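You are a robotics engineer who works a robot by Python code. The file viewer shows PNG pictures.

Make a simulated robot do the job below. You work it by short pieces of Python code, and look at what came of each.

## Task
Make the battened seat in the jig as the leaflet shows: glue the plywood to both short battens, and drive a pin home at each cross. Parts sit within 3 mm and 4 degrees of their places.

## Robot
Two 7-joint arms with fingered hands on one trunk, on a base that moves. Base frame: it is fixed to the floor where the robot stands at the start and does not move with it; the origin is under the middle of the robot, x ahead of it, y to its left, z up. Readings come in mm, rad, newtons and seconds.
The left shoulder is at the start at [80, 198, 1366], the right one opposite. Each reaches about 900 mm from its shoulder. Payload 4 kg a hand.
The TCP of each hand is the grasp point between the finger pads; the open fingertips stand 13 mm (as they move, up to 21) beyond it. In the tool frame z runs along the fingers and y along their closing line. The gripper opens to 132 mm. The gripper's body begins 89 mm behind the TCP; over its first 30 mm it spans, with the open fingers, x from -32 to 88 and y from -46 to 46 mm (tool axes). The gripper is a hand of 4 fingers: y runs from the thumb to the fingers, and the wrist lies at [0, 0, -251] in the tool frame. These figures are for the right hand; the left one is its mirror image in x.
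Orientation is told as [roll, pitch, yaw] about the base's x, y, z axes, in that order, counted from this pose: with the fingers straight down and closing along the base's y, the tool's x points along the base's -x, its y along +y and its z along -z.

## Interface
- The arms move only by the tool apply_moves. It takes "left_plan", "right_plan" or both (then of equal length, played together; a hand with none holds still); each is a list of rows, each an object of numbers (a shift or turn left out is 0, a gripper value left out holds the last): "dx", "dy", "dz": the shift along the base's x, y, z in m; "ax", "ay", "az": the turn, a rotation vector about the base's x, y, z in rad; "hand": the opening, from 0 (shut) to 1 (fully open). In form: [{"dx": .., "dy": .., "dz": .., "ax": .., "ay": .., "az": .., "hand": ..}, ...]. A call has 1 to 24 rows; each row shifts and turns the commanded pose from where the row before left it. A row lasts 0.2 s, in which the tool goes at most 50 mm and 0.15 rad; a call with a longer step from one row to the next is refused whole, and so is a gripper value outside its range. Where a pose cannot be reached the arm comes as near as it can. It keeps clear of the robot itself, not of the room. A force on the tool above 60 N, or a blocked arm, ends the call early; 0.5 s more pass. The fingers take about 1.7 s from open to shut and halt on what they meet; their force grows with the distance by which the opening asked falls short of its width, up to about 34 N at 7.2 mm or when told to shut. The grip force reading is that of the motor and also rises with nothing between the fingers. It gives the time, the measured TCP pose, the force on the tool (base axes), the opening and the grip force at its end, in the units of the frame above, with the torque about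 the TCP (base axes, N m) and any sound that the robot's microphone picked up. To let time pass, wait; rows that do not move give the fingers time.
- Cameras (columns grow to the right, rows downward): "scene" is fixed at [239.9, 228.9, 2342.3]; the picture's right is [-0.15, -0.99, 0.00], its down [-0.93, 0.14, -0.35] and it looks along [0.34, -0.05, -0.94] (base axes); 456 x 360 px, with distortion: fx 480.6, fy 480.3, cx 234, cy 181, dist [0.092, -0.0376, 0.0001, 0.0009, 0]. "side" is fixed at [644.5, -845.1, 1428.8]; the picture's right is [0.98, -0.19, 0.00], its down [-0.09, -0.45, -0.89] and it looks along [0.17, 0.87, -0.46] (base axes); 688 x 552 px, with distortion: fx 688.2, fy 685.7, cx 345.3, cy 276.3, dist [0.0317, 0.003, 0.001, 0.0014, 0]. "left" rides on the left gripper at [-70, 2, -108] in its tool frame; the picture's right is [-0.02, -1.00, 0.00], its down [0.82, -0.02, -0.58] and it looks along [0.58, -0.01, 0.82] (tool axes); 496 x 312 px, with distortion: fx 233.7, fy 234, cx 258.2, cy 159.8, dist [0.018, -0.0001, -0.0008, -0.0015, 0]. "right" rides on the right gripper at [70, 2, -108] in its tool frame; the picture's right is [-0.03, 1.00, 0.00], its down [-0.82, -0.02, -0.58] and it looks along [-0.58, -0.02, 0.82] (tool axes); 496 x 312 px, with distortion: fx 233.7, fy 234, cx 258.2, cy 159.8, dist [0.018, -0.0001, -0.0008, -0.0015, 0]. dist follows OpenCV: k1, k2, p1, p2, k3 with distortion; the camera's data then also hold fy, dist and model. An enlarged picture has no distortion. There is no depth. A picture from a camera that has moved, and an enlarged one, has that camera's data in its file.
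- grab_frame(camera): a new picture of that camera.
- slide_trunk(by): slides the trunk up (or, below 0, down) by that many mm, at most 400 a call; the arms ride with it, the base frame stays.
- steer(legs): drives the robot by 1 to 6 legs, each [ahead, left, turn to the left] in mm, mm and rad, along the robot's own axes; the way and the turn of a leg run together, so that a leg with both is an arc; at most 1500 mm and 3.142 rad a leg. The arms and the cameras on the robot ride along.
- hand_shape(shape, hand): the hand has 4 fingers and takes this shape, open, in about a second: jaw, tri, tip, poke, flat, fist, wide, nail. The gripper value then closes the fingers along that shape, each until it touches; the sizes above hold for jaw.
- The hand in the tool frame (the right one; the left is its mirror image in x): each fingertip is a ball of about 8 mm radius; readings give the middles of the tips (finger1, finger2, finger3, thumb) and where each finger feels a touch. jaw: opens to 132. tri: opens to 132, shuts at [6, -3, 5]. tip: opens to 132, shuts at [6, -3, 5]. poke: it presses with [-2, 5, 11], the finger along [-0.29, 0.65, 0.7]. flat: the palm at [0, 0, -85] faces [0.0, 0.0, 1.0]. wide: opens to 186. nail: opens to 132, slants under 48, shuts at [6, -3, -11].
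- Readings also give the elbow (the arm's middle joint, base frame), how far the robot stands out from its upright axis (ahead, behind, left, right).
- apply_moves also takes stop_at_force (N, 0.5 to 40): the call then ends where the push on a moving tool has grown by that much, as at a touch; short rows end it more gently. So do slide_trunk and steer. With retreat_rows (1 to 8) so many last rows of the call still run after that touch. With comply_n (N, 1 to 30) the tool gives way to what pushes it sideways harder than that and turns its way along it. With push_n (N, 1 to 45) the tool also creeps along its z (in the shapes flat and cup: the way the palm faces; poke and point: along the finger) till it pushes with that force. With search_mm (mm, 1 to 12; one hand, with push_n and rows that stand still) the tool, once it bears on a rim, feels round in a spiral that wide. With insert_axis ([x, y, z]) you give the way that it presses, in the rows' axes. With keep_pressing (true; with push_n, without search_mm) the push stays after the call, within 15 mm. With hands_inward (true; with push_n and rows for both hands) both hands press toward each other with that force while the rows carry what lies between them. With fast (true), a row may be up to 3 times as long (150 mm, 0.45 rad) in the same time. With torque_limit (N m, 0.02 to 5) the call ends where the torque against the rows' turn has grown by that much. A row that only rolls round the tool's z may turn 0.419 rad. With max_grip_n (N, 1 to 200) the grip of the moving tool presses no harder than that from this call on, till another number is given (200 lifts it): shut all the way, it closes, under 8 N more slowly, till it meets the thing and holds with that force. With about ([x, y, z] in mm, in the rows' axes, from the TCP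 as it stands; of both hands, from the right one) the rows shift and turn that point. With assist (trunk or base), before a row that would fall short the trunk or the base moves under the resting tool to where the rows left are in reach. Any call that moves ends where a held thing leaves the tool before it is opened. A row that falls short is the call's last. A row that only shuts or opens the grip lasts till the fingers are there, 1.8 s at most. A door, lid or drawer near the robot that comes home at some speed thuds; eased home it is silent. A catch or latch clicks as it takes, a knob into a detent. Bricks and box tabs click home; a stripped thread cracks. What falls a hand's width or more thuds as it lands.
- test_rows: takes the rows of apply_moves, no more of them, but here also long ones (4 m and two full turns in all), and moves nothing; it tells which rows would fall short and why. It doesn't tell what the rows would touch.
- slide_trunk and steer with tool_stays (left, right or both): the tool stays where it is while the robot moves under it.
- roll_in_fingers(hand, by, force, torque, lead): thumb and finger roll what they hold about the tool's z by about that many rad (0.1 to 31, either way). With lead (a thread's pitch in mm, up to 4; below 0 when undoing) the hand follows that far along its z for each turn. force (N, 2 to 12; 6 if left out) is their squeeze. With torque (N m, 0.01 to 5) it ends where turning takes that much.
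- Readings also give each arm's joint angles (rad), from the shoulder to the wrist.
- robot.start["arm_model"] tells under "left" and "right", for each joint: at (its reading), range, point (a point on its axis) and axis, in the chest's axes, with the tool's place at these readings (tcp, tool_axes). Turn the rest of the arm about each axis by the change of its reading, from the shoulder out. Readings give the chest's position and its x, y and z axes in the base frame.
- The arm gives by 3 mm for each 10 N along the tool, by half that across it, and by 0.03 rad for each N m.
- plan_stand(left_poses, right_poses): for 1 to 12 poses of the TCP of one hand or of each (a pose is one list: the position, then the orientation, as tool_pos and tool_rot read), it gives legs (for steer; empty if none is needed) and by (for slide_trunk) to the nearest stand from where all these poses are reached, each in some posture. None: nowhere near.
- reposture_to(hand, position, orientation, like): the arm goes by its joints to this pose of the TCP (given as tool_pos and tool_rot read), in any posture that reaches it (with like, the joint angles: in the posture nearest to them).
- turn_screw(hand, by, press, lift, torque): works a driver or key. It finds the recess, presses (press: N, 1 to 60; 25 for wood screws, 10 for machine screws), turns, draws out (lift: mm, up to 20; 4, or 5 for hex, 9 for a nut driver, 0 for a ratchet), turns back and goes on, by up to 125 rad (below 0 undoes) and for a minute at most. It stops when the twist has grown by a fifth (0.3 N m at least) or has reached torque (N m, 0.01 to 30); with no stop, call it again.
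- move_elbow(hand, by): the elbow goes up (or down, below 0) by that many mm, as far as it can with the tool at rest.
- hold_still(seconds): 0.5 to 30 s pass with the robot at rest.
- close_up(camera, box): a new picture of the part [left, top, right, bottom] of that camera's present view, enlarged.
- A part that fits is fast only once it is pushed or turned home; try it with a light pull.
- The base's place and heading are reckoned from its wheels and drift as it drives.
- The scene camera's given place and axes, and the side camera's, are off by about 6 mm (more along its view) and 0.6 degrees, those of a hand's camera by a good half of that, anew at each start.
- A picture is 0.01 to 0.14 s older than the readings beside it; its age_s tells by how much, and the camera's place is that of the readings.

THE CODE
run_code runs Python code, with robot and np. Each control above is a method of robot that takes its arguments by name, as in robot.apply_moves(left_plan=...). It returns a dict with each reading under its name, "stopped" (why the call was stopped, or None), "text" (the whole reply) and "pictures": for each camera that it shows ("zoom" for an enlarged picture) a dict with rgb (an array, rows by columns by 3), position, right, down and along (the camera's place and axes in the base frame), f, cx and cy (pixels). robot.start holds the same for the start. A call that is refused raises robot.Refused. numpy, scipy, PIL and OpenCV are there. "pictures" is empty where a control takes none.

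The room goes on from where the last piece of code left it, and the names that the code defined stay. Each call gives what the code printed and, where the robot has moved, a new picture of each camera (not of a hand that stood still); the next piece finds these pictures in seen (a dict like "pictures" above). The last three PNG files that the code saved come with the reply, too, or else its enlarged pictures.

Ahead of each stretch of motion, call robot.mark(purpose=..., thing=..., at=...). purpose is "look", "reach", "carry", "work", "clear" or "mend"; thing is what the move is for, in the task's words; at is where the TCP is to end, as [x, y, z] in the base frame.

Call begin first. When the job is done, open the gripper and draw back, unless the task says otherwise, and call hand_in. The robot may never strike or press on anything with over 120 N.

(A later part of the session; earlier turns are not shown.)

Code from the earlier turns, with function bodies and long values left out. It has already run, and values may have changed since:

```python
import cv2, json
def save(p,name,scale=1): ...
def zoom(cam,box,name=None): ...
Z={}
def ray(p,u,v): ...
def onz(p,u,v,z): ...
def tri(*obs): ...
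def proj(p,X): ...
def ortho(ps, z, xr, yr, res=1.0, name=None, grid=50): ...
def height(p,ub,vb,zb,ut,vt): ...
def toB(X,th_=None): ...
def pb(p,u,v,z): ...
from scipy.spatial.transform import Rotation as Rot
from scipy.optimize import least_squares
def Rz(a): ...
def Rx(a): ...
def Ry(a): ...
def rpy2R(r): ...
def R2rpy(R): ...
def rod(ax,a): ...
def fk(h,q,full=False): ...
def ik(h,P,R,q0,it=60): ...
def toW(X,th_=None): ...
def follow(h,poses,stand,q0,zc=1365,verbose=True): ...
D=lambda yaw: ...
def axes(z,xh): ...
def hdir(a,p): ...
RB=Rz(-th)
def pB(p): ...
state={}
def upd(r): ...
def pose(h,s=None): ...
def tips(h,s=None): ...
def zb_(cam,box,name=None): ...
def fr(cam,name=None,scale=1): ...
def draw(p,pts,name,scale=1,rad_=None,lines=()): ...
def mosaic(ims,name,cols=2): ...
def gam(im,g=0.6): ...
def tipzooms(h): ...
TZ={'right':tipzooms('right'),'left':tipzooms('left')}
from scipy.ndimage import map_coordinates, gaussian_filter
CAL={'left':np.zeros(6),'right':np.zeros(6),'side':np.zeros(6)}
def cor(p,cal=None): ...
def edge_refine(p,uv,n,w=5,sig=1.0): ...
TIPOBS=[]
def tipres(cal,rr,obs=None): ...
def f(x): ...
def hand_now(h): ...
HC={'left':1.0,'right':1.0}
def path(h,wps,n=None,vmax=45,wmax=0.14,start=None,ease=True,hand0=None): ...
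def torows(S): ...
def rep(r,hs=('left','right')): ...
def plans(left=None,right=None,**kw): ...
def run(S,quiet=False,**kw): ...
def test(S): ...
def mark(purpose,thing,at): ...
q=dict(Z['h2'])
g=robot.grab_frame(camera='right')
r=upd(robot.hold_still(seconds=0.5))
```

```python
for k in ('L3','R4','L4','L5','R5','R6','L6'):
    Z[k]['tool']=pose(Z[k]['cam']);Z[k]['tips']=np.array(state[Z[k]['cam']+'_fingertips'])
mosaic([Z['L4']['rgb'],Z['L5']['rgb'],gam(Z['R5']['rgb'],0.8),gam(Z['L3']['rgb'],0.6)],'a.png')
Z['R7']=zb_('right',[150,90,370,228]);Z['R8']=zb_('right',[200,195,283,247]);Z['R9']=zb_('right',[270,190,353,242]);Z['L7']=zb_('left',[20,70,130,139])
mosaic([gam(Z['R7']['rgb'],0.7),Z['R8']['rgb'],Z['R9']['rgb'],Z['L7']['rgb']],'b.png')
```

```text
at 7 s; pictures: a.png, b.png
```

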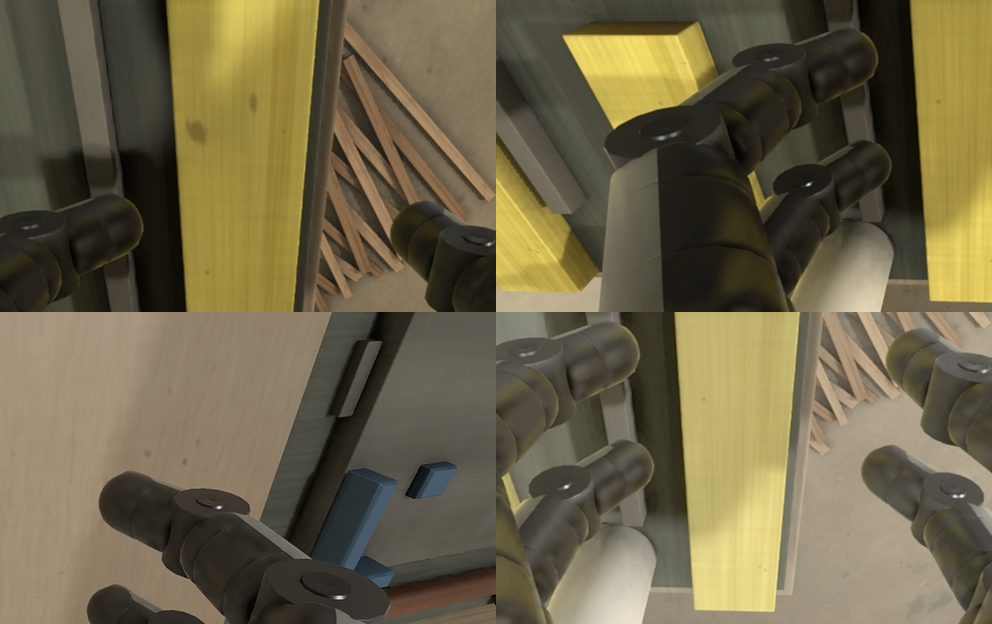

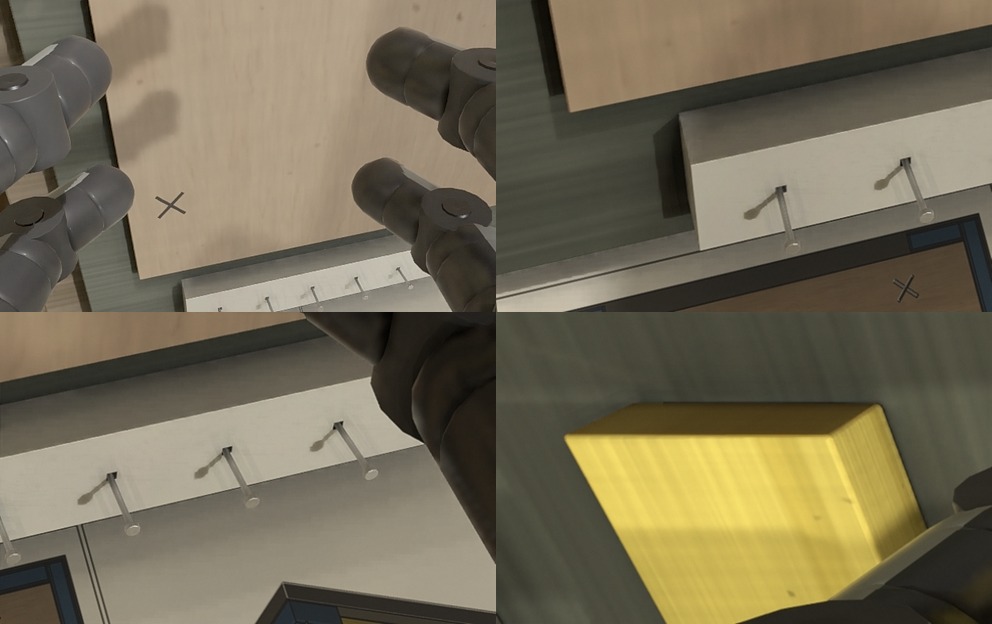

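```python
def camR(p): return np.column_stack([p['right'],p['down'],p['along']])
def orth(M):
    U,_,Vt=np.linalg.svd(M);return U@Vt
NOM={}
for h,ks,t0 in(('left',('L1','L3'),(-70,2,-108)),('right',('R1','R4'),(70,2,-108))):
    Ms=[Z[k]['tool'][1].T@camR(Z[k]) for k in ks]+[rpy2R(robot.start[h+'_tool_rot']).T@camR(robot.start['pictures'][h])]
    NOM[h]=(np.array(t0,float),orth(np.mean(Ms,0)));print(np.round(NOM[h][1].T,4).tolist())
def fused(p):
    t,Rn=NOM[p['cam']];P,R=p['tool']
    R2=orth(camR(p))@Rn.T;Rm=orth(R+R2)
    return (P+p['position']-Rm@t)/2,Rm
def cor(p,cal=None,dstop=None):
    cal=CAL if cal is None else cal
    c=cal[p['cam']];q=dict(p)
    if p['cam']=='side':
        dR=Rot.from_rotvec(c[3:]/1000).as_matrix();q['position']=p['position']+c[:3];M=dR@orth(camR(p))
    else:
        P,R=fused(p)
        if dstop is not None: P=P+dstop[:3];R=Rot.from_rotvec(dstop[3:]/1000).as_matrix()@R
        t,Rn=NOM[p['cam']];q['position']=P+R@(t+c[:3]);M=R@Rot.from_rotvec(c[3:]/1000).as_matrix()@Rn
        q['toolf']=(P,R)
    q['right'],q['down'],q['along']=M.T
    return q
for k in Z:
    if k[0]=='s' and 'cam' not in Z[k]: Z[k]=pB(Z[k]);Z[k]['cam']='side'
def addtips(p,d,w=4,obs=None):
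    for i,L in d.items():
        L=np.array(L,float);A=np.c_[2*L,np.ones(len(L))];c=np.linalg.lstsq(A,(L**2).sum(1),rcond=None)[0][:2]
        for uv in L:
            n=(uv-c)/np.linalg.norm(uv-c);e,g=edge_refine(p,uv,n,w)
            if g>6: (TIPOBS if obs is None else obs).append((p,i,e))
addtips(Z['L3'],{0:[(100,12),(122,14),(137,26),(143,42),(140,57),(130,67)],1:[(122,128),(140,132),(153,142),(157,156),(153,169),(143,178)],2:[(392,134),(375,140),(366,153),(367,168),(375,180)],3:[(415,17),(399,25),(391,40),(393,56),(402,69)]})
addtips(Z['R7'],{0:[(400,27),(380,33),(368,50),(368,68),(377,83)],1:[(388,158),(366,163),(354,178),(352,193),(358,206)],2:[(108,164),(125,172),(133,186),(132,202),(124,212)],3:[(78,35),(97,42),(109,57),(111,75),(104,90)]})
def tipres(cal,rr,obs=None):
    out=[];cache={}
    for p,i,e in (TIPOBS if obs is None else obs):
        if id(p) not in cache: cache[id(p)]=cor(p,cal)
        q=cache[id(p)];o,d=ray(q,*e);X=q['toolf'][0]+q['toolf'][1]@p['tips'][i]
        out.append(np.linalg.norm(np.cross(X-o,d))-rr)
    return np.array(out)
PT={ # name: (zgroup, [(pic,u,v)])
'c1':('ply',[('s4',396,447.5),('R2',65.5,76)]),
'c2':('ply',[('s9',661,489),('R3',56.5,184)]),
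'c3':('ply',[('s5',49,346.5),('R4',114,52),('R1',5.7,211.8)]),
'c4':('ply',[('s3',218.5,488)]),
'k1':('ply',[('s4',196,449)]),
'k2':('ply',[('s3',411,171.5),('R3',134,258)]),
'k3':('ply',[('s5',347,346),('R8',73.5,112)]),
'b1':('blk',[('s5',343,208),('R8',196,163)]),
'b2':('blk',[('s5',469,166),('R8',204,250)]),
'p6':('blk',[('s5',338,124),('R8',285,188.5)]),
'p5':('blk',[('s6',515,466),('R8',409.5,161.5)]),
'p4':('blk',[('s6',423,380),('R9',111.5,163.5)]),
'p3':('blk',[('s6',335.5,299),('R9',227,137.5)]),
'p2':('blk',[('s6',252,223),('R9',338,113)]),
'p1':('blk',[('s6',174.5,151)]),
'kn1':('bat',[('s10',153,109),('L2',40,235),('L4',196,131)]),
'kn2':('bat',[('s10',93.5,133),('L2',7,254),('L4',252.5,102)]),
'l1NL':('bat',[('s8',56,378),('L3',279,299)]),
'l1FL':('bat',[('s8',194,356),('L3',198,298)]),
'l1NR':('bat',[('s10',93,296)]),
's1NR':('bat',[('s8',585,486),('L1',257,33),('L7',334,123)]),
's1FR':('bat',[('s1',497,297),('L7',68.5,124)]),
's1NL':('bat',[('s8',461,325)]),'s1FL':('bat',[('s8',590,304)]),
'stNR':('strip',[('s10',293,161),('L2',126,179)]),
'stFR':('strip',[('s10',323,154),('L2',130,161)]),
}
def stopid(p): return p['cam']+str(np.round(p['position'],1).tolist())
def bundle(verbose=True):
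    names=list(PT);groups=sorted({PT[n][0] for n in names})
    stops=sorted({stopid(Z[k]) for n in names for k,_,_ in PT[n][1] if Z[k]['cam']!='side'})
    zg=dict(ply=883,blk=891,bat=891,strip=886,stop=902,fence=917)
    x0=np.r_[CAL['left'],CAL['right'],CAL['side'],8.3,[zg.get(g,890) for g in groups],np.zeros(6*len(stops)),np.concatenate([onz(cor(Z[PT[n][1][0][0]]),*PT[n][1][0][1:],zg.get(PT[n][0],890))[:2] for n in names])]
    i0=19+len(groups);i1=i0+6*len(stops)
    def unpack(x):
        cal={'left':x[:6],'right':x[6:12],'side':x[12:18]}
        zz=dict(zip(groups,x[19:i0]));ds=dict(zip(stops,x[i0:i1].reshape(-1,6)))
        X={n:np.r_[x[i1+2*i:i1+2*i+2],zz[PT[n][0]]] for i,n in enumerate(names)}
        return cal,zz,ds,X
    def f(x,show=False):
        cal,zz,ds,X=unpack(x);out=[];cache={}
        for n in names:
            for k,u,v in PT[n][1]:
                if k not in cache: cache[k]=cor(Z[k],cal,ds.get(stopid(Z[k])))
                e=proj(cache[k],X[n])-(u,v);out+=list(e/1.0)
                if show and np.abs(e).max()>1.5: print(n,k,e)
        out+=list(tipres(cal,x[18])/1.2)
        out+=list(np.r_[x[:3]/2.5,x[3:6]/5,x[6:9]/2.5,x[9:12]/5,x[12:15]/12,x[15:18]/10,(x[18]-8.2)/0.3])
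        out+=list((x[i0:i1].reshape(-1,6)/np.array([.4,.4,.4,1.2,1.2,1.2])).ravel())
        d=lambda a,b:np.linalg.norm(X[a]-X[b])
        out+=[(d('k1','k2')-300)/0.7,(d('k2','k3')-240)/0.7,(d('p1','p6')-150)/0.7,(d('c1','c3')-d('c2','c4'))/0.4,(d('c1','c2')-d('c3','c4'))/0.3,(d('c1','c4')-d('c2','c3'))/0.3,(d('l1NL','l1NR')-300)/1.5,(zz['bat']-zz['ply']-8)/1.]
        return np.array(out)
    s=least_squares(f,x0,loss='soft_l1',max_nfev=30);f(s.x,verbose)
    cal,zz,ds,X=unpack(s.x)
    for k in cal: CAL[k]=cal[k].copy()
    cov=np.linalg.inv(s.jac.T@s.jac);sd=np.sqrt(np.diag(cov))
    if verbose: print(cal,'r',s.x[18]);print('sd',sd[:i0]);print(zz);print(ds)
    return X,ds
X,DS=bundle()
for n in X: print(n,X[n])
```

```text
[[-0.0241, -0.9997, -0.0004], [0.8153, -0.0194, -0.5787], [0.5785, -0.0143, 0.8156]]
[[-0.0251, 0.9997, -0.0009], [-0.8164, -0.021, -0.5772], [-0.577, -0.0137, 0.8166]]
b1 R8 [-0.1  1.6]
kn2 L2 [45.7 10.4]
{'left': array([ 0.3, -0.4, -3.4,  2.1,  1.3,  0.3]), 'right': array([ 1.5, -0. ,  1. , -2.6,  6.6, -0.5]), 'side': array([ 3.9, -3. , -6.2,  3.4,  3.1, -7.1])} r 8.271276616125467
sd [0.6 0.7 0.8 3.8 4.3 2.4 0.6 0.5 0.8 2.5 3.7 2.4 2.3 1.2 2.3 1.4 2.  1.6 0.2 0.9 1.  0.9 0.9]
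{'bat': np.float64(886.3763380161666), 'blk': np.float64(885.6270787870785), 'ply': np.float64(878.7748105530615), 'strip': np.float64(881.4309102991658)}
{'left[571.9, 168.5, 1053.2]': array([-1.5,  0.1, -0.1, -0.1,  0.2, -0.2]), 'left[572.1, 168.4, 1053.2]': array([-0. , -0.3,  0.3, -0.1,  0.2, -0.2]), 'left[718.6, 235.1, 1093.7]': array([ 0.3, -0. ,  0.2, -0.1,  0.4,  0.1]), 'right[608.2, -179.9, 1095.0]': array([ 0.2, -0. ,  0.1, -0.3, -0.6, -0.2]), 'right[654.4, -527.6, 1096.5]': array([-0.1,  0.2, -0.1,  0.2,  0.2,  0.1]), 'right[654.6, -527.5, 1096.4]': array([-0.2,  0.1,  0.1,  0.3, -0. ,  0.1])}
c1 [ 631.7 -315.1  878.8]
c2 [ 831.4 -316.7  878.8]
c3 [ 829.7 -511.5  878.8]
c4 [ 630.1 -509.8  878.8]
k1 [ 582.3 -292.3  878.8]
k2 [ 881.8 -294.3  878.8]
k3 [ 878.6 -534.3  878.8]
b1 [ 896.  -510.4  885.6]
b2 [ 925.4 -511.1  885.6]
p6 [ 910.9 -491.   885.6]
p5 [ 911.3 -461.   885.6]
p4 [ 911.7 -431.   885.6]
p3 [ 912.1 -401.   885.6]
p2 [ 912.4 -371.1  885.6]
p1 [ 912.9 -341.1  885.6]
kn1 [591.6 209.4 886.4]
kn2 [572.8 200.3 886.4]
l1NL [556.5 395.7 886.4]
l1FL [601.2 395.6 886.4]
l1NR [553.   95.7 886.4]
s1NR [691.1 235.5 886.4]
s1FR [734.9 236.7 886.4]
s1NL [687.6 384.3 886.4]
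s1FL [731.9 384.3 886.4]
stNR [622.8 167.2 881.4]
stFR [631.9 167.3 881.4]
at 7 s; pictures: none, as the robot has not moved
```

```python
PT['kn2']=('bat',[('s10',93.5,133),('L4',252.5,102)])
X,DS=bundle(False);print(CAL,X['c1'],X['l1NL'],X['l1NR'],X['l1FL'],X['p1'])
def C(k):
    p=Z[k] if isinstance(k,str) else k
    return cor(p,None,DS.get(stopid(p)))
z0=X['c1'][2]-8;zj=z0+18
print('z0',z0)
for k,a in [('s9',(579,355,582,291)),('s4',(137,387,131,339))]:
    print(height(C(k),a[0],a[1],z0,a[2],a[3]))
P=lambda k,u,v,z:onz(C(k),u,v,z)
print('NL',P('s10',505,375,zj),P('s10',582,361,zj),P('s10',484,342,zj))
print('FR',P('s9',151,239,zj),P('s9',231,222,zj),P('s9',115,199,zj),'R3',P('R3',355,69,zj),P('R3',413,68,zj))
print('NR',P('s4',276,174,zj),P('s4',341,160,zj),P('s4',255,144,zj),'R2',P('R2',378,92,zj),P('R2',431,91,zj))
print('FL',P('s2',205,321,zj),P('s2',239,314,zj),P('s2',191,304,zj))
print('fence NL',P('s10',253,375,zj),P('s10',300,367,zj),P('s10',526,251,zj),'L2',P('L2',343,97,zj))
print('fence FL',P('s7',197,381,zj),P('s7',239,373,zj),P('s7',143,327,zj),P('s2',157,270,zj),P('s2',150,262,zj))
print('fence FR',P('s9',244,371,zj),P('s9',219,341,zj),P('s9',573,285,zj),P('s9',419,191,zj),'R3',P('R3',244,200,zj),P('R3',344,198,zj),P('R3',224,65,zj))
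print('fence NR',P('s4',138,331,zj),P('s4',414,262,zj),P('s4',86,232,zj))
for nm,k,a in [('fence NR end','s4',(414,262,411,199)),('fence FR','s9',(244,371,244,290)),('fence FR top','s9',(244,371,247,279)),('stop FR','s9',(151,239,151,213)),('stop FR top','s9',(151,239,153,204))]:
    print(nm,height(C(k),a[0],a[1],zj,a[2],a[3])[1])
```

```text
{'left': array([-0.4, -0.4, -4.8,  2.8, -0.1,  1.6]), 'right': array([ 2.3,  0.2, -0. ,  0. ,  5.4,  2.8]), 'side': array([ 3.3, -1.9, -5.9,  3. ,  3.8, -8.4])} [ 630.8 -317.1  881. ] [556.7 389.2 888.9] [552.7  90.7 888.9] [601.  388.8 888.9] [ 910.  -344.5  888.5]
z0 873.0126601217634
(array([ 845., -255.,  873.]), np.float64(17.53672231625717))
(array([ 576.8, -250.4,  873. ]), np.float64(16.688848451007743))
NL [640.6  -4.4 891. ] [660.8  -5.7 891. ] [640.4  15.7 891. ]
FR [ 764.6 -192.5  891. ] [ 784.7 -193.7  891. ] [ 764.1 -172.3  891. ] R3 [ 764.1 -190.1  891. ] [ 764.2 -169.4  891. ]
NR [ 638.4 -189.9  891. ] [ 658.7 -191.   891. ] [ 637.7 -171.1  891. ] R2 [ 638.4 -188.5  891. ] [ 638.6 -167.4  891. ]
FL [767.5  -6.4 891. ] [787.   -6.7 891. ] [767.8  15.7 891. ]
fence NL [581.5  23.9 891. ] [593.5  22.9 891. ] [664.7  62.4 891. ] L2 [666.1  77.6 891. ]
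fence FL [834.4  19.6 891. ] [847.1  19.1 891. ] [834.1  58.7 891. ] [765.2  63.5 891. ] [765.1  75.  891. ]
fence FR [ 760.8 -252.2  891. ] [ 760.8 -238.7  891. ] [ 844.2 -252.6  891. ] [ 831.1 -200.3  891. ] R3 [ 831.  -238.1  891. ] [ 830.8 -197.   891. ] [ 761.1 -236.6  891. ]
fence NR [ 579.1 -249.3  891. ] [ 660.5 -251.2  891. ] [ 578.4 -195.3  891. ]
fence NR end 21.852850266064593
fence FR 21.34075359710323
fence FR top 24.20033852413235
stop FR 7.134584315840129
stop FR top 9.582732744862255
at 7 s; pictures: none, as the robot has not moved
```

```python
def boxv(u0,u1,v0,v1,za,zb,c=0,ch=0):
    u0,u1=sorted((u0,u1));v0,v1=sorted((v0,v1))
    sq=lambda d,z:[(u0+d,v0+d,z),(u1-d,v0+d,z),(u1-d,v1-d,z),(u0+d,v1-d,z)]
    return np.array(sq(0,za)+(sq(0,zb-ch)+sq(c,zb) if c else sq(0,zb)),float)
def place(V,cu,cv,yaw): return V@Rz(yaw/1000).T+np.array([cu,cv,0])
PR=dict(z0=873,hj=18,ju=712,jv=-87,jy=-15,a=121,b=151,t=12,H=24,c=2,ch=3,fs=50.5,fl=110,su=53.5,sv=83,sw=20,sh=10,
 bw=44.5,bt=16,ll=300,sl=149,l1u=577,l1v=240,l1y=-10,l2u=822,l2v=235,l2y=-10,s1u=709,s1v=304,s1y=20,s2u=908,s2v=176,s2y=40,pt=8)
def solids(q):
    S={};zj=q['z0']+q['hj']
    for su,nu in((-1,'N'),(1,'F')):
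        for sv,nv in((-1,'R'),(1,'L')):
            J=lambda V:place(V,q['ju'],q['jv'],q['jy'])
            S['fs'+nu+nv]=J(boxv(su*q['fs'],su*(q['a']+q['t']),sv*q['b'],sv*(q['b']+q['t']),zj,zj+q['H'],q['c'],q['ch']))
            S['fl'+nu+nv]=J(boxv(su*q['a'],su*(q['a']+q['t']),sv*q['fl'],sv*q['b'],zj,zj+q['H'],q['c'],q['ch']))
            S['st'+nu+nv]=J(boxv(su*q['su'],su*(q['su']+q['sw']),sv*q['sv'],sv*(q['sv']+q['sw']),zj,zj+q['sh'],q['c'],q['ch']))
    for n,L in(('l1','ll'),('l2','ll'),('s1','sl'),('s2','sl')):
        S[n]=place(boxv(-q['bw']/2,q['bw']/2,-q[L]/2,q[L]/2,q['z0'],q['z0']+q['bt']),q[n+'u'],q[n+'v'],q[n+'y'])
    return S
def cidx(p,kind):
    key='_'+kind
    if key not in p:
        im=gaussian_filter(np.asarray(p['rgb']).astype(float),(0.7,0.7,0))+4
        R_,G_,B_=im[...,0],im[...,1],im[...,2]
        p[key]={'blue':(B_-R_)/(B_+R_),'yellow':((R_+G_)/2-B_)/((R_+G_)/2+B_)}[kind];p['_im']=im
    return p[key]
def hull_obs(p,q,V,kind,others=(),w=6,step=8):
    if ((V-q['position'])@q['along']).min()<10: return []
    uv=proj(q,V);idx=cv2.convexHull(uv.astype(np.float32),returnPoints=False).ravel();c=uv[idx].mean(0)
    I=cidx(p,kind);im=p['_im'];Hh,Ww=I.shape;out=[]
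    oh=[cv2.convexHull(proj(q,O).astype(np.float32)) for O in others if ((O-q['position'])@q['along']).min()>10]
    for i,j in zip(idx,np.roll(idx,-1)):
        L=np.linalg.norm(uv[j]-uv[i])
        if L<8 or L>6000: continue
        d=(uv[j]-uv[i])/L;n=np.array([d[1],-d[0]]);n*=np.sign(n@(uv[i]-c))
        m=max(1,int((L-8)/step))
        for s_ in 4+(np.arange(m)+0.5)/m*(L-8):
            x=uv[i]+d*s_
            if not(w+3<x[0]<Ww-w-4 and w+3<x[1]<Hh-w-4): continue
            if any(cv2.pointPolygonTest(o,(float(x[0]),float(x[1])),True)>-w for o in oh): continue
            s=np.arange(-w-2,w+2.01,0.25);pts=x+s[:,None]*n;cc=[pts[:,1],pts[:,0]]
            pr=map_coordinates(I,cc,order=1)
            if pr[:8].mean()-pr[-8:].mean()<(0.12 if kind=='blue' else 0.15): continue
            if kind=='blue' and pr[:8].mean()<0.0: continue
            if kind=='yellow' and pr[:8].mean()<0.35: continue
            k=np.argmax(pr[:-8]-pr[8:])+4
            if k<10 or k>len(s)-11: continue
            col=np.stack([map_coordinates(im[...,c_],cc,order=1) for c_ in range(3)],1)
            a_,b_=col[k-10],col[k+10];tt=(col[k-10:k+11]-a_)@(b_-a_)/((b_-a_)@(b_-a_)+1e-9)
            if np.linalg.norm(b_-a_)<10 or tt.min()<-0.25 or tt.max()>1.25: ss=s[k]
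            else: ss=s[k+10]-np.trapezoid(np.clip(tt,0,1),dx=0.25)
            out.append((i,j,x+ss*n))
    return out
def eres(q,V,obs):
    uv=proj(q,V);i=np.array([o[0] for o in obs]);j=np.array([o[1] for o in obs]);x=np.array([o[2] for o in obs])
    d=uv[j]-uv[i];d/=np.linalg.norm(d,axis=1)[:,None];e=x-uv[i]
    return e[:,0]*d[:,1]-e[:,1]*d[:,0]
def collect(keys,w,names=None):
    S=solids(PR);E=[]
    for k in keys:
        q=C(k)
        for n,V in S.items():
            if names is not None and not names(k,n): continue
            kind='blue' if len(n)==4 else 'yellow'
            o=hull_obs(Z[k],q,V,kind,[O for m,O in S.items() if m!=n and len(m)==4 and (kind=='yellow' or m[2:]==n[2:])],w,step=12)
            if len(o)>=2: E.append((k,n,o))
    return E
def bundle2(E,free,verbose=True):
    names=list(PT);used={k for n in names for k,_,_ in PT[n][1]}|{e[0] for e in E}
    stops=sorted({stopid(Z[k]) for k in used if Z[k]['cam']!='side'})
    x0=np.r_[CAL['left'],CAL['right'],CAL['side'],8.3,15,10,[PR[k] for k in free],np.concatenate([DS.get(s,np.zeros(6)) for s in stops]),np.concatenate([X[n][:2] for n in names])]
    i0=21+len(free);i1=i0+6*len(stops)
    def unpack(x):
        cal={'left':x[:6],'right':x[6:12],'side':x[12:18]};q=dict(PR);q.update(zip(free,x[21:i0]))
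        zz=dict(ply=q['z0']+q['pt'],blk=q['z0']+x[19],strip=q['z0']+x[20],bat=q['z0']+q['bt'])
        return cal,q,dict(zip(stops,x[i0:i1].reshape(-1,6))),{n:np.r_[x[i1+2*i:i1+2*i+2],zz[PT[n][0]]] for i,n in enumerate(names)}
    tc={}
    def f(x,show=False):
        cal,q,ds,X=unpack(x);out=[];cache={k:cor(Z[k],cal,ds.get(stopid(Z[k]))) for k in used};S=solids(q)
        for n in names:
            for k,u,v in PT[n][1]:
                e=proj(cache[k],X[n])-(u,v);out+=list(e/1.2)
                if show and np.abs(e).max()>2: print(n,k,e)
        for k,n,o in E:
            e=eres(cache[k],S[n],o);out+=list(e/0.8*min(1,np.sqrt(10/len(o))))
            if show and np.median(np.abs(e))>1.0: print(k,n,len(o),np.round(np.median(np.abs(e)),2))
        key=x[:12].tobytes()+x[18:19].tobytes()
        if key not in tc: tc[key]=tipres(cal,x[18])
        out+=list(tc[key]/1.2)
        pri=list(np.r_[x[:3]/2.5,x[3:6]/5,x[6:9]/2.5,x[9:12]/5,x[12:15]/12,x[15:18]/10,(x[18]-8.2)/0.3,(x[19]-15)/1,(x[20]-10)/1])
        pri+=list((x[i0:i1].reshape(-1,6)/np.array([.4,.4,.4,1.2,1.2,1.2])).ravel())+list((x[21:i0]-x0[21:i0])/30)
        d=lambda a,b:np.linalg.norm(X[a]-X[b])
        pri+=[(d('k1','k2')-300)/0.7,(d('k2','k3')-240)/0.7,(d('p1','p6')-150)/0.7,(d('c1','c3')-d('c2','c4'))/0.4,(d('c1','c2')-d('c3','c4'))/0.3,(d('c1','c4')-d('c2','c3'))/0.3,(q['ll']-300)/0.7,(q['pt']-8)/0.5,(q['hj']-18)/0.7]
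        o=np.array(out);o=np.sign(o)*np.sqrt(4*np.log1p(o*o/4))
        return np.r_[o,pri]
    s=least_squares(f,x0,x_scale='jac',max_nfev=15);f(s.x,verbose)
    cal,q,ds,Xn=unpack(s.x)
    for k in cal: CAL[k]=cal[k].copy()
    PR.update(q);DS.update(ds);X.update(Xn)
    if verbose: print(CAL,'r',s.x[18:21],s.cost);print({k:round(float(v),1) for k,v in PR.items()});print('sd',np.sqrt(np.diag(np.linalg.inv(s.jac.T@s.jac)))[:26])
import time;t0=time.time()
KEYS=['s1','s2','s4','s7','s8','s9','s10','R2','R3','R5','L2','L3','L4','L7']
free=list(PR)
E=collect(KEYS,10);print(len(E));bundle2(E,free,False);print(time.time()-t0)
E=collect(KEYS,5);bundle2(E,free);print(time.time()-t0)
```

```text
48
21.270121812820435
s1NR s8 [-2.6 -0.6]
{'left': array([ 0.1, -1.2, -3.9, -2.4, -1.1,  1.3]), 'right': array([ 1.4, -0. ,  1.7, -3. ,  3.4, -0.1]), 'side': array([ 2.6, -3.4, -5. ,  2.3,  2.3, -8.9])} r [ 8.3 15.2 11.4] 73.1613541645358
{'z0': 869.4, 'hj': 17.7, 'ju': 715.5, 'jv': -83.5, 'jy': -12.7, 'a': 121.0, 'b': 150.9, 't': 12.9, 'H': 23.2, 'c': 1.6, 'ch': 2.3, 'fs': 50.1, 'fl': 110.0, 'su': 53.1, 'sv': 83.0, 'sw': 21.2, 'sh': 9.2, 'bw': 44.7, 'bt': 16.5, 'll': 300.0, 'sl': 149.3, 'l1u': 578.3, 'l1v': 246.0, 'l1y': -14.3, 'l2u': 826.6, 'l2v': 243.5, 'l2y': -11.2, 's1u': 713.0, 's1v': 310.6, 's1y': 20.4, 's2u': 914.0, 's2v': 182.6, 's2y': 34.1, 'pt': 8.6}
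sd [0.5 0.4 0.6 1.9 2.5 1.4 0.4 0.4 0.6 1.5 2.  1.4 1.3 0.9 1.2 0.7 0.4 1.1 0.2 0.5 0.3 0.6 0.2 0.4 0.3 1. ]
34.41362380981445
at 7 s; pictures: none, as the robot has not moved
```

```python
def wire(V):
    L=[list(V[k:k+4])+[V[k]] for k in range(0,len(V),4)]
    return L[:1]+L[-1:]+[list(V[i::4]) for i in range(4)]
def overlay(p,name,scale=1,extra=(),skip=(),g=1,pts=()):
    q=dict(C(p));q['rgb']=gam(q['rgb'],g);Ls=[]
    for n,V in solids(PR).items():
        if n in skip or ((V-q['position'])@q['along']).min()<15: continue
        if np.abs(proj(q,V)).max()>3000: continue
        Ls+=wire(V)
    for V in extra: Ls+=wire(V)
    draw(q,list(pts),name,scale,lines=Ls)
overlay('L1','a.png',2,pts=X.values());overlay('L6','b.png',2,pts=X.values())
for n in('c1','c2','c3','c4','k1','k2','k3','p1','p6','stNR','stFR'):print(n,X[n])
print([onz(C('s1'),*a,PR['z0']+11.4) for a in [(533,227),(549,224),(647,340),(631,343)]])
print(fused(Z['L3'])[0],DS)
```

```text
c1 [ 632.6 -314.9  878. ]
c2 [ 832.9 -316.7  878. ]
c3 [ 831.1 -511.6  878. ]
c4 [ 630.8 -509.7  878. ]
k1 [ 583.2 -291.9  878. ]
k2 [ 883.3 -294.5  878. ]
k3 [ 880.1 -534.6  878. ]
p1 [ 914.9 -340.9  884.7]
p6 [ 912.8 -491.   884.7]
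stNR [624.2 167.3 880.8]
stFR [633.2 167.4 880.8]
[array([785.4, 334. , 880.8]), array([794.8, 334.5, 880.8]), array([792.5, 163.2, 880.8]), array([784. , 163.2, 880.8])]
[570.3 238.4 945.1] {'left[571.9, 168.5, 1053.2]': array([-0.4,  0.2, -0.4,  0. ,  0.3, -0.6]), 'left[572.1, 168.4, 1053.2]': array([-0.1, -0.2,  0.2, -0.1, -0.2, -0.4]), 'left[718.6, 235.1, 1093.7]': array([ 0.3, -0.1,  0.1, -0. ,  0. ,  0.7]), 'right[608.2, -179.9, 1095.0]': array([ 0.4,  0. ,  0.2,  0.3, -0.3,  0. ]), 'right[654.4, -527.6, 1096.5]': array([-0.1,  0.1, -0. , -0. ,  0.1,  0.1]), 'right[654.6, -527.5, 1096.4]': array([-0.1, -0.1, -0. , -0. ,  0.2,  0.1])}
at 7 s; pictures: a.png, b.png
```

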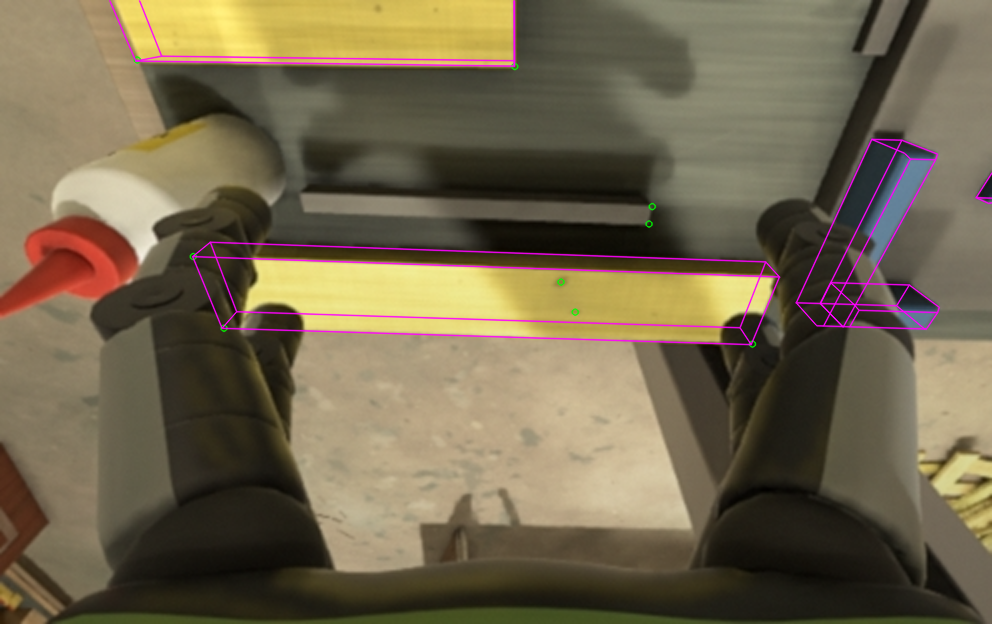

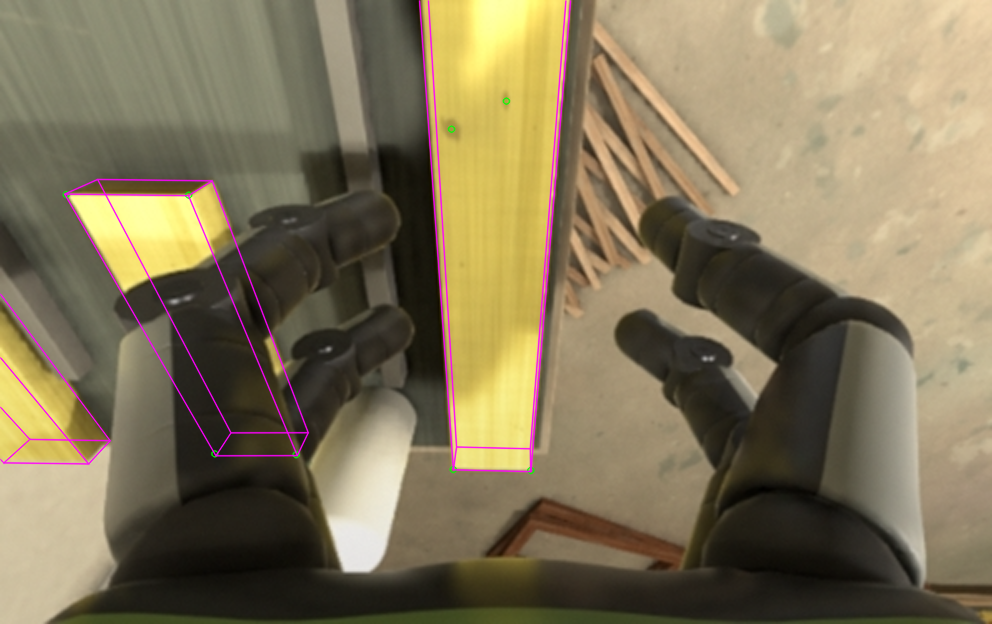

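```python
def intool(k,u,v,axis,val):
    q=C(k);o,d=ray(q,u,v);P,R=q['toolf'];o=R.T@(o-P);d=R.T@d
    return o+d*(val-o[axis])/d[axis]
print('gap65: f2 distal',intool('L3',75,173,0,8),'f3',intool('L3',458,181,0,8),'f1',intool('L3',27,41,0,-28),'th',intool('L3',483,54,0,-28))
print('f1 mid',intool('L5',163,130,0,-29.5),'distal',intool('L5',275,58,0,-28))
print('open: f1 mid',intool('L1',78,149,0,-29.5),'distal',intool(TZ['left'][0],160,120,0,-28))
```

```text
gap65: f2 distal [  8.   47.1 -16.3] f3 [  8.  -50.2 -16.6] f1 [-28.   49.5 -17.3] th [-28.  -45.6 -18.8]
f1 mid [-29.5  53.6 -49.6] distal [-28.   48.8 -17.2]
open: f1 mid [-29.5  55.1 -51. ] distal [-28.   67.6 -18.7]
at 7 s; pictures: none, as the robot has not moved
```

```python
def sethand(S,h,val,at=0):
    S[h]=[(p,R,HC[h] if i<=at else val) for i,(p,R,_) in enumerate(S[h])];return S
def grip(h,val=0,n=None,rows=1,**kw):
    if n is not None: kw['max_grip_n']=n
    r=upd(robot.apply_moves(**{h+'_plan':[{'hand':float(val)}]*rows},**kw));HC[h]=val;rep(r,(h,));return r
def now(h):
    p=fr(h);return fused(p)
def ydeg(m): return np.degrees(m/1000)
z0=PR['z0'];zg=z0+14.7
g=(PR['l1u'],PR['l1v'],zg);Rg=D(-90+ydeg(PR['l1y']))
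mark('reach','long batten',g)
S={'left':path('left',[((g[0],g[1],zg+32),Rg),(g,Rg)],vmax=14,start=now('left'))}
sethand(S,'left',55/132);print(len(S['left']))
r=run(S)
if not r['stopped'] and np.linalg.norm(state['left_contact_force'])<4:
    r=grip('left',0,22)
```

```text
8
t 8.4 stopped None
left [576.9 246.1 885. ] rpy [ -0.2  -0.1 -91.1] F [-1.1  0.1  0.5] T [-0.01, 0.0, 0.02] gap 54.2 grip 0.1 q [0.78, -0.443, 0.637, 1.751, 1.014, -2.539, 0.215]
  > left_touch: [[-17.4, 47.1, 2.4], [18.1, 47.1, 3.2], -, -]
  > left joints allow a turn about the tool's z of: [3.316, -1.047]
t 10.2 stopped None
left [576.4 247.2 884. ] rpy [ -0.2  -0.1 -91. ] F [-0.7  1.  -0.2] T [-0.01, 0.0, 0.01] gap 39.6 grip 22.1 q [0.784, -0.445, 0.635, 1.754, 1.012, -2.536, 0.211]
  > left_mean force: [0.03, 0.0, 0.39]
  > left_touch: [[-18.3, 24.3, 5.2], [18.3, 23.6, 4.7], [18.0, -22.4, 5.2], [-17.5, -21.3, 5.1]]
  > right_mean force: [0.02, 0.0, 0.02]
  > left joints allow a turn about the tool's z of: [3.316, -2.443]
at 10 s; pictures: scene, left, side
```

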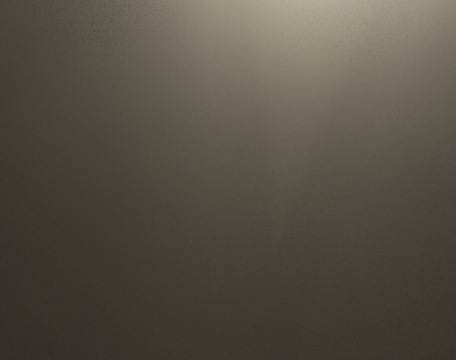

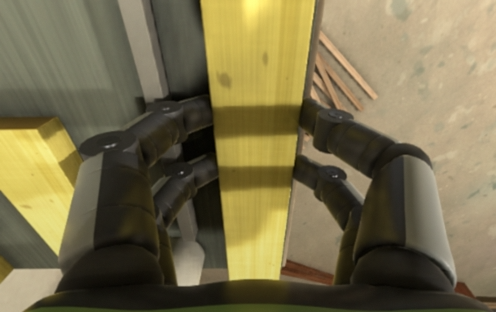

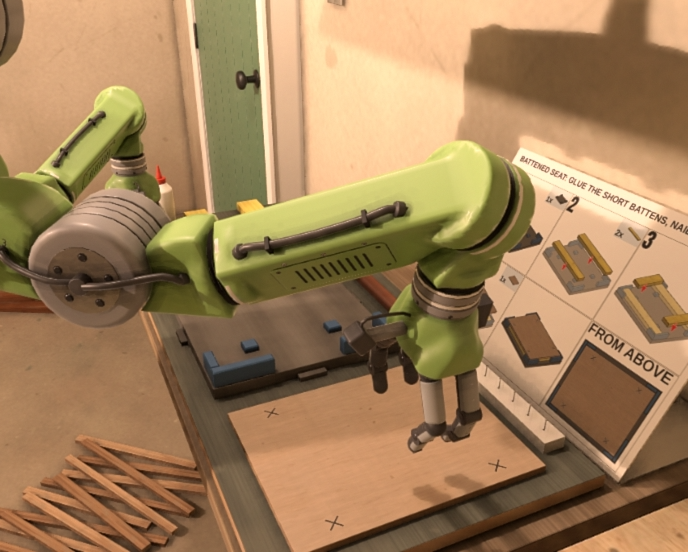

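```python
Z['L8']=fr('left');Pg,Rg_=fused(Z['L8']);print(Pg,np.degrees(R2rpy(Rg_)))
def jig(u,v,z): return place(np.array([[u,v,z]],float),PR['ju'],PR['jv'],PR['jy'])[0]
zj=PR['z0']+PR['hj'];Rl=D(-90+ydeg(PR['jy']))
t1=jig(-97.5,0.5,zg+PR['hj']);print(t1)
mark('carry','long batten',t1)
S=plans(left=[((Pg[0]+1,Pg[1],925),None),((595,190,955),Rl),((t1[0],-30,950),Rl),((t1[0],t1[1],t1[2]+33),Rl)],start=(Pg,Rg_),vmax=42)
r=run(S)
```

```text
[576.5 246.7 884.1] [ -0.2  -0.1 -91. ]
[618.  -81.8 901.8]
t 11.6 stopped stopped in row 5 (left hand): the arm was blocked (arm near the robot's body); the commanded pose is now the measured one
left [593.1 193.5 955.3] rpy [ -0.2   0.5 -90.5] F [ 0.1  0.7 -0.8] T [-0.01, 0.01, 0.0] gap 39.6 grip 22.1 q [0.592, -0.723, 1.087, 1.691, 1.255, -2.829, 0.66]
  > left_touch: [[-17.7, 23.8, 4.8], [18.3, 23.0, 5.7], [18.2, -21.9, 4.9], [-17.9, -21.0, 4.6]]
  > left hand out of reach, approached as far as the arm can: row 5 (row 5: the arm would meet the robot's body; short by 39.0 mm and 0.0 rad)
  > left joints allow a turn about the tool's z of: [3.665, 0.0]
  > stops so far: 1
  > stopped in row 5 (left hand): the arm was blocked (arm near the robot's body); the commanded pose is now the measured one
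at 12 s; pictures: scene, left, side
```

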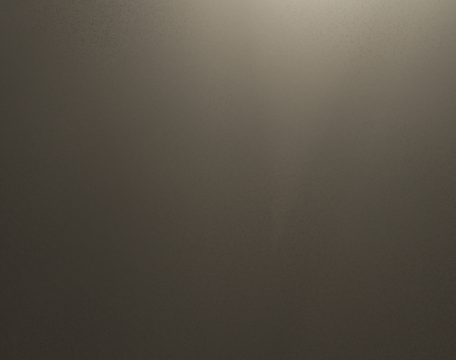

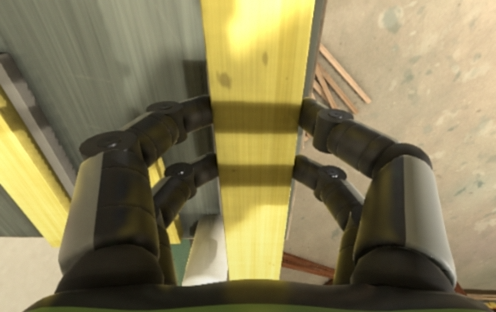

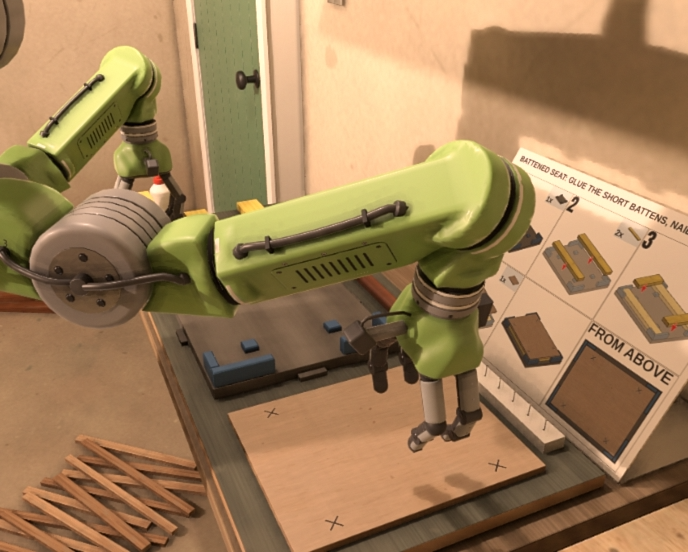

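```python
print(state['chest position'],state['trunk travel left (down, up)'],state['left_elbow'])
st=now('left')
test(plans(left=[((t1[0],-30,950),Rl),((t1[0],t1[1],t1[2]+33),Rl),(t1,Rl)],start=st))
test(plans(left=[((t1[0]+40,100,935),Rl),((t1[0]+20,-30,935),Rl),((t1[0],t1[1],t1[2]+33),Rl),(t1,Rl)],start=st))
def PW(P,R): return [float(x) for x in RB.T@np.array(P,float)]+[float(x) for x in R2rpy(RB.T@R)]
print(robot.plan_stand(left_poses=[PW(t1+(0,0,35),Rl),PW((600,150,955),Rl),PW((914,183,884),Rl),PW((813,-84,902),Rl),PW((715,-211,902),D(-180))])['text'])
```

```text
[320.6, -81.1, 1366.7] [-777.0, 63.0] [336.6, 117.6, 1098.6]
9 rows: left hand would fall short: row 2, 3, 4, 5, 6, 7 (row 2: the arm would meet the robot's body; short by 23.0 mm and 0.0 rad; another posture of the arm reaches the last pose; with assist the robot looks for a place from which the rows are in reach)
left fingertips at the last pose, as now bent (base frame): [[650.0, 57.0, 896.0], [642.0, 92.0, 896.0], [589.0, 80.0, 896.0], [598.0, 45.0, 896.0]]
10 rows: every row is in reach
left fingertips at the last pose, as now bent (base frame): [[650.0, 57.0, 896.0], [642.0, 92.0, 896.0], [590.0, 80.0, 896.0], [598.0, 45.0, 896.0]]
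legs: [[75.0, 0.0, 0.0], [0.0, 0.0, -0.262]]
by: 0.0
at 12 s; pictures: scene, side
```

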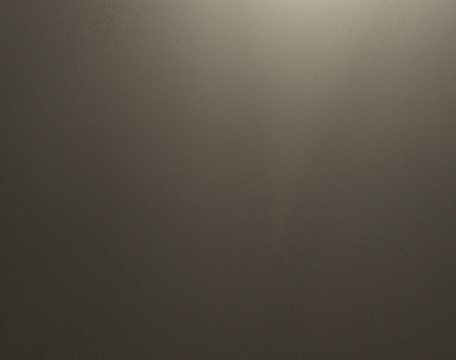

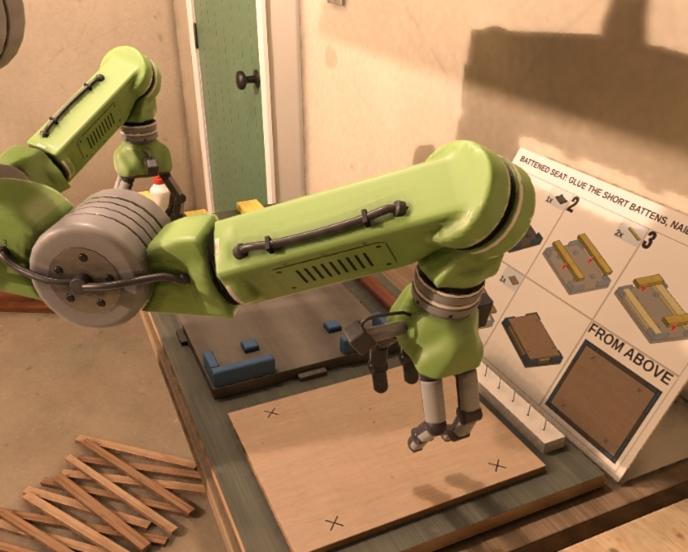

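```python
def ok(S):
    rows={h:torows(s) for h,s in S.items()};n=len(next(iter(rows.values())))
    if n>24:
        k=int(np.ceil(n/24));rows={h:torows(s[::k]+([s[-1]] if n%k else [])) for h,s in S.items()}
    t=robot.test_rows(**{h+'_plan':v for h,v in rows.items()})['text']
    good=t.startswith('every row is in reach')
    if not good: print('NOT OK',[l for l in t.split('\n') if 'fingertips' not in l])
    return good
def go(S,**kw):
    if ok(S): return run(S,**kw)
mark('carry','long batten',t1)
S=plans(left=[((t1[0]+36,105,938),Rl),((t1[0]+18,-30,936),Rl),((t1[0],t1[1],t1[2]+31),Rl)],start=st,vmax=42)
r=go(S)
```

```text
t 13.8 stopped None
left [618.8 -81.5 934. ] rpy [  0.1   0.2 -90.7] F [ 0.6 -0.1 -0.6] T [-0.02, -0.0, -0.03] gap 39.4 grip 21.8 q [-0.463, -0.829, 1.246, 1.508, 0.972, -2.489, 1.424]
  > left_touch: [[-18.0, 24.1, 5.3], [18.1, 23.1, 4.2], [17.8, -22.2, 4.8], [-18.2, -21.0, 4.3]]
  > left joints allow a turn about the tool's z of: [4.712, -1.745]
  > stops so far: 1
at 14 s; pictures: scene, left, side
```

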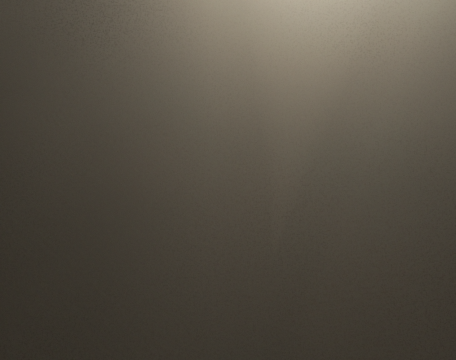

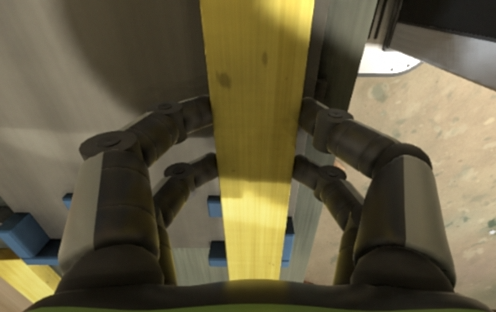

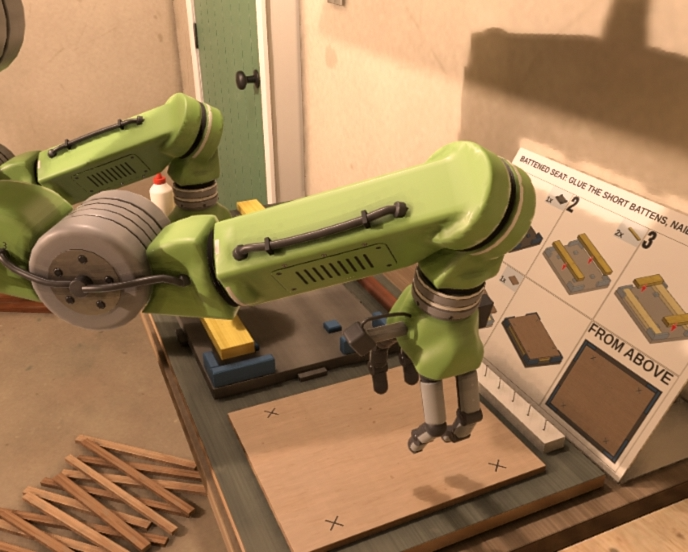

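```python
Z['L9']=zb_('left',[185,170,345,290]);Z['L10']=zb_('left',[0,170,160,290]);Z['L11']=zb_('left',[140,0,400,170]);Z['s11']=zb_('side',[180,310,290,398])
def held(c,L):
    V=boxv(-PR['bw']/2,PR['bw']/2,-L/2,L/2,-PR['bt']/2,PR['bt']/2)
    return V@Rot.from_rotvec(np.array(c[3:])/1000).as_matrix().T+np.array(c[:3])
Pn,Rn=fused(Z['L9']);c0=np.r_[Pn[0]+1,Pn[1]-0.6,Pn[2]-6.5,0,0,-12]
overlay('L9','a.png',2,extra=[held(c0,300)],skip=['l1']);overlay('s11','b.png',1.5,extra=[held(c0,300)],skip=['l1']);overlay('L10','c.png',1.5,skip=['l1'])
print(c0)
```

```text
[619.4 -82.4 926.6   0.    0.  -12. ]
at 14 s; pictures: a.png, b.png, c.png
```

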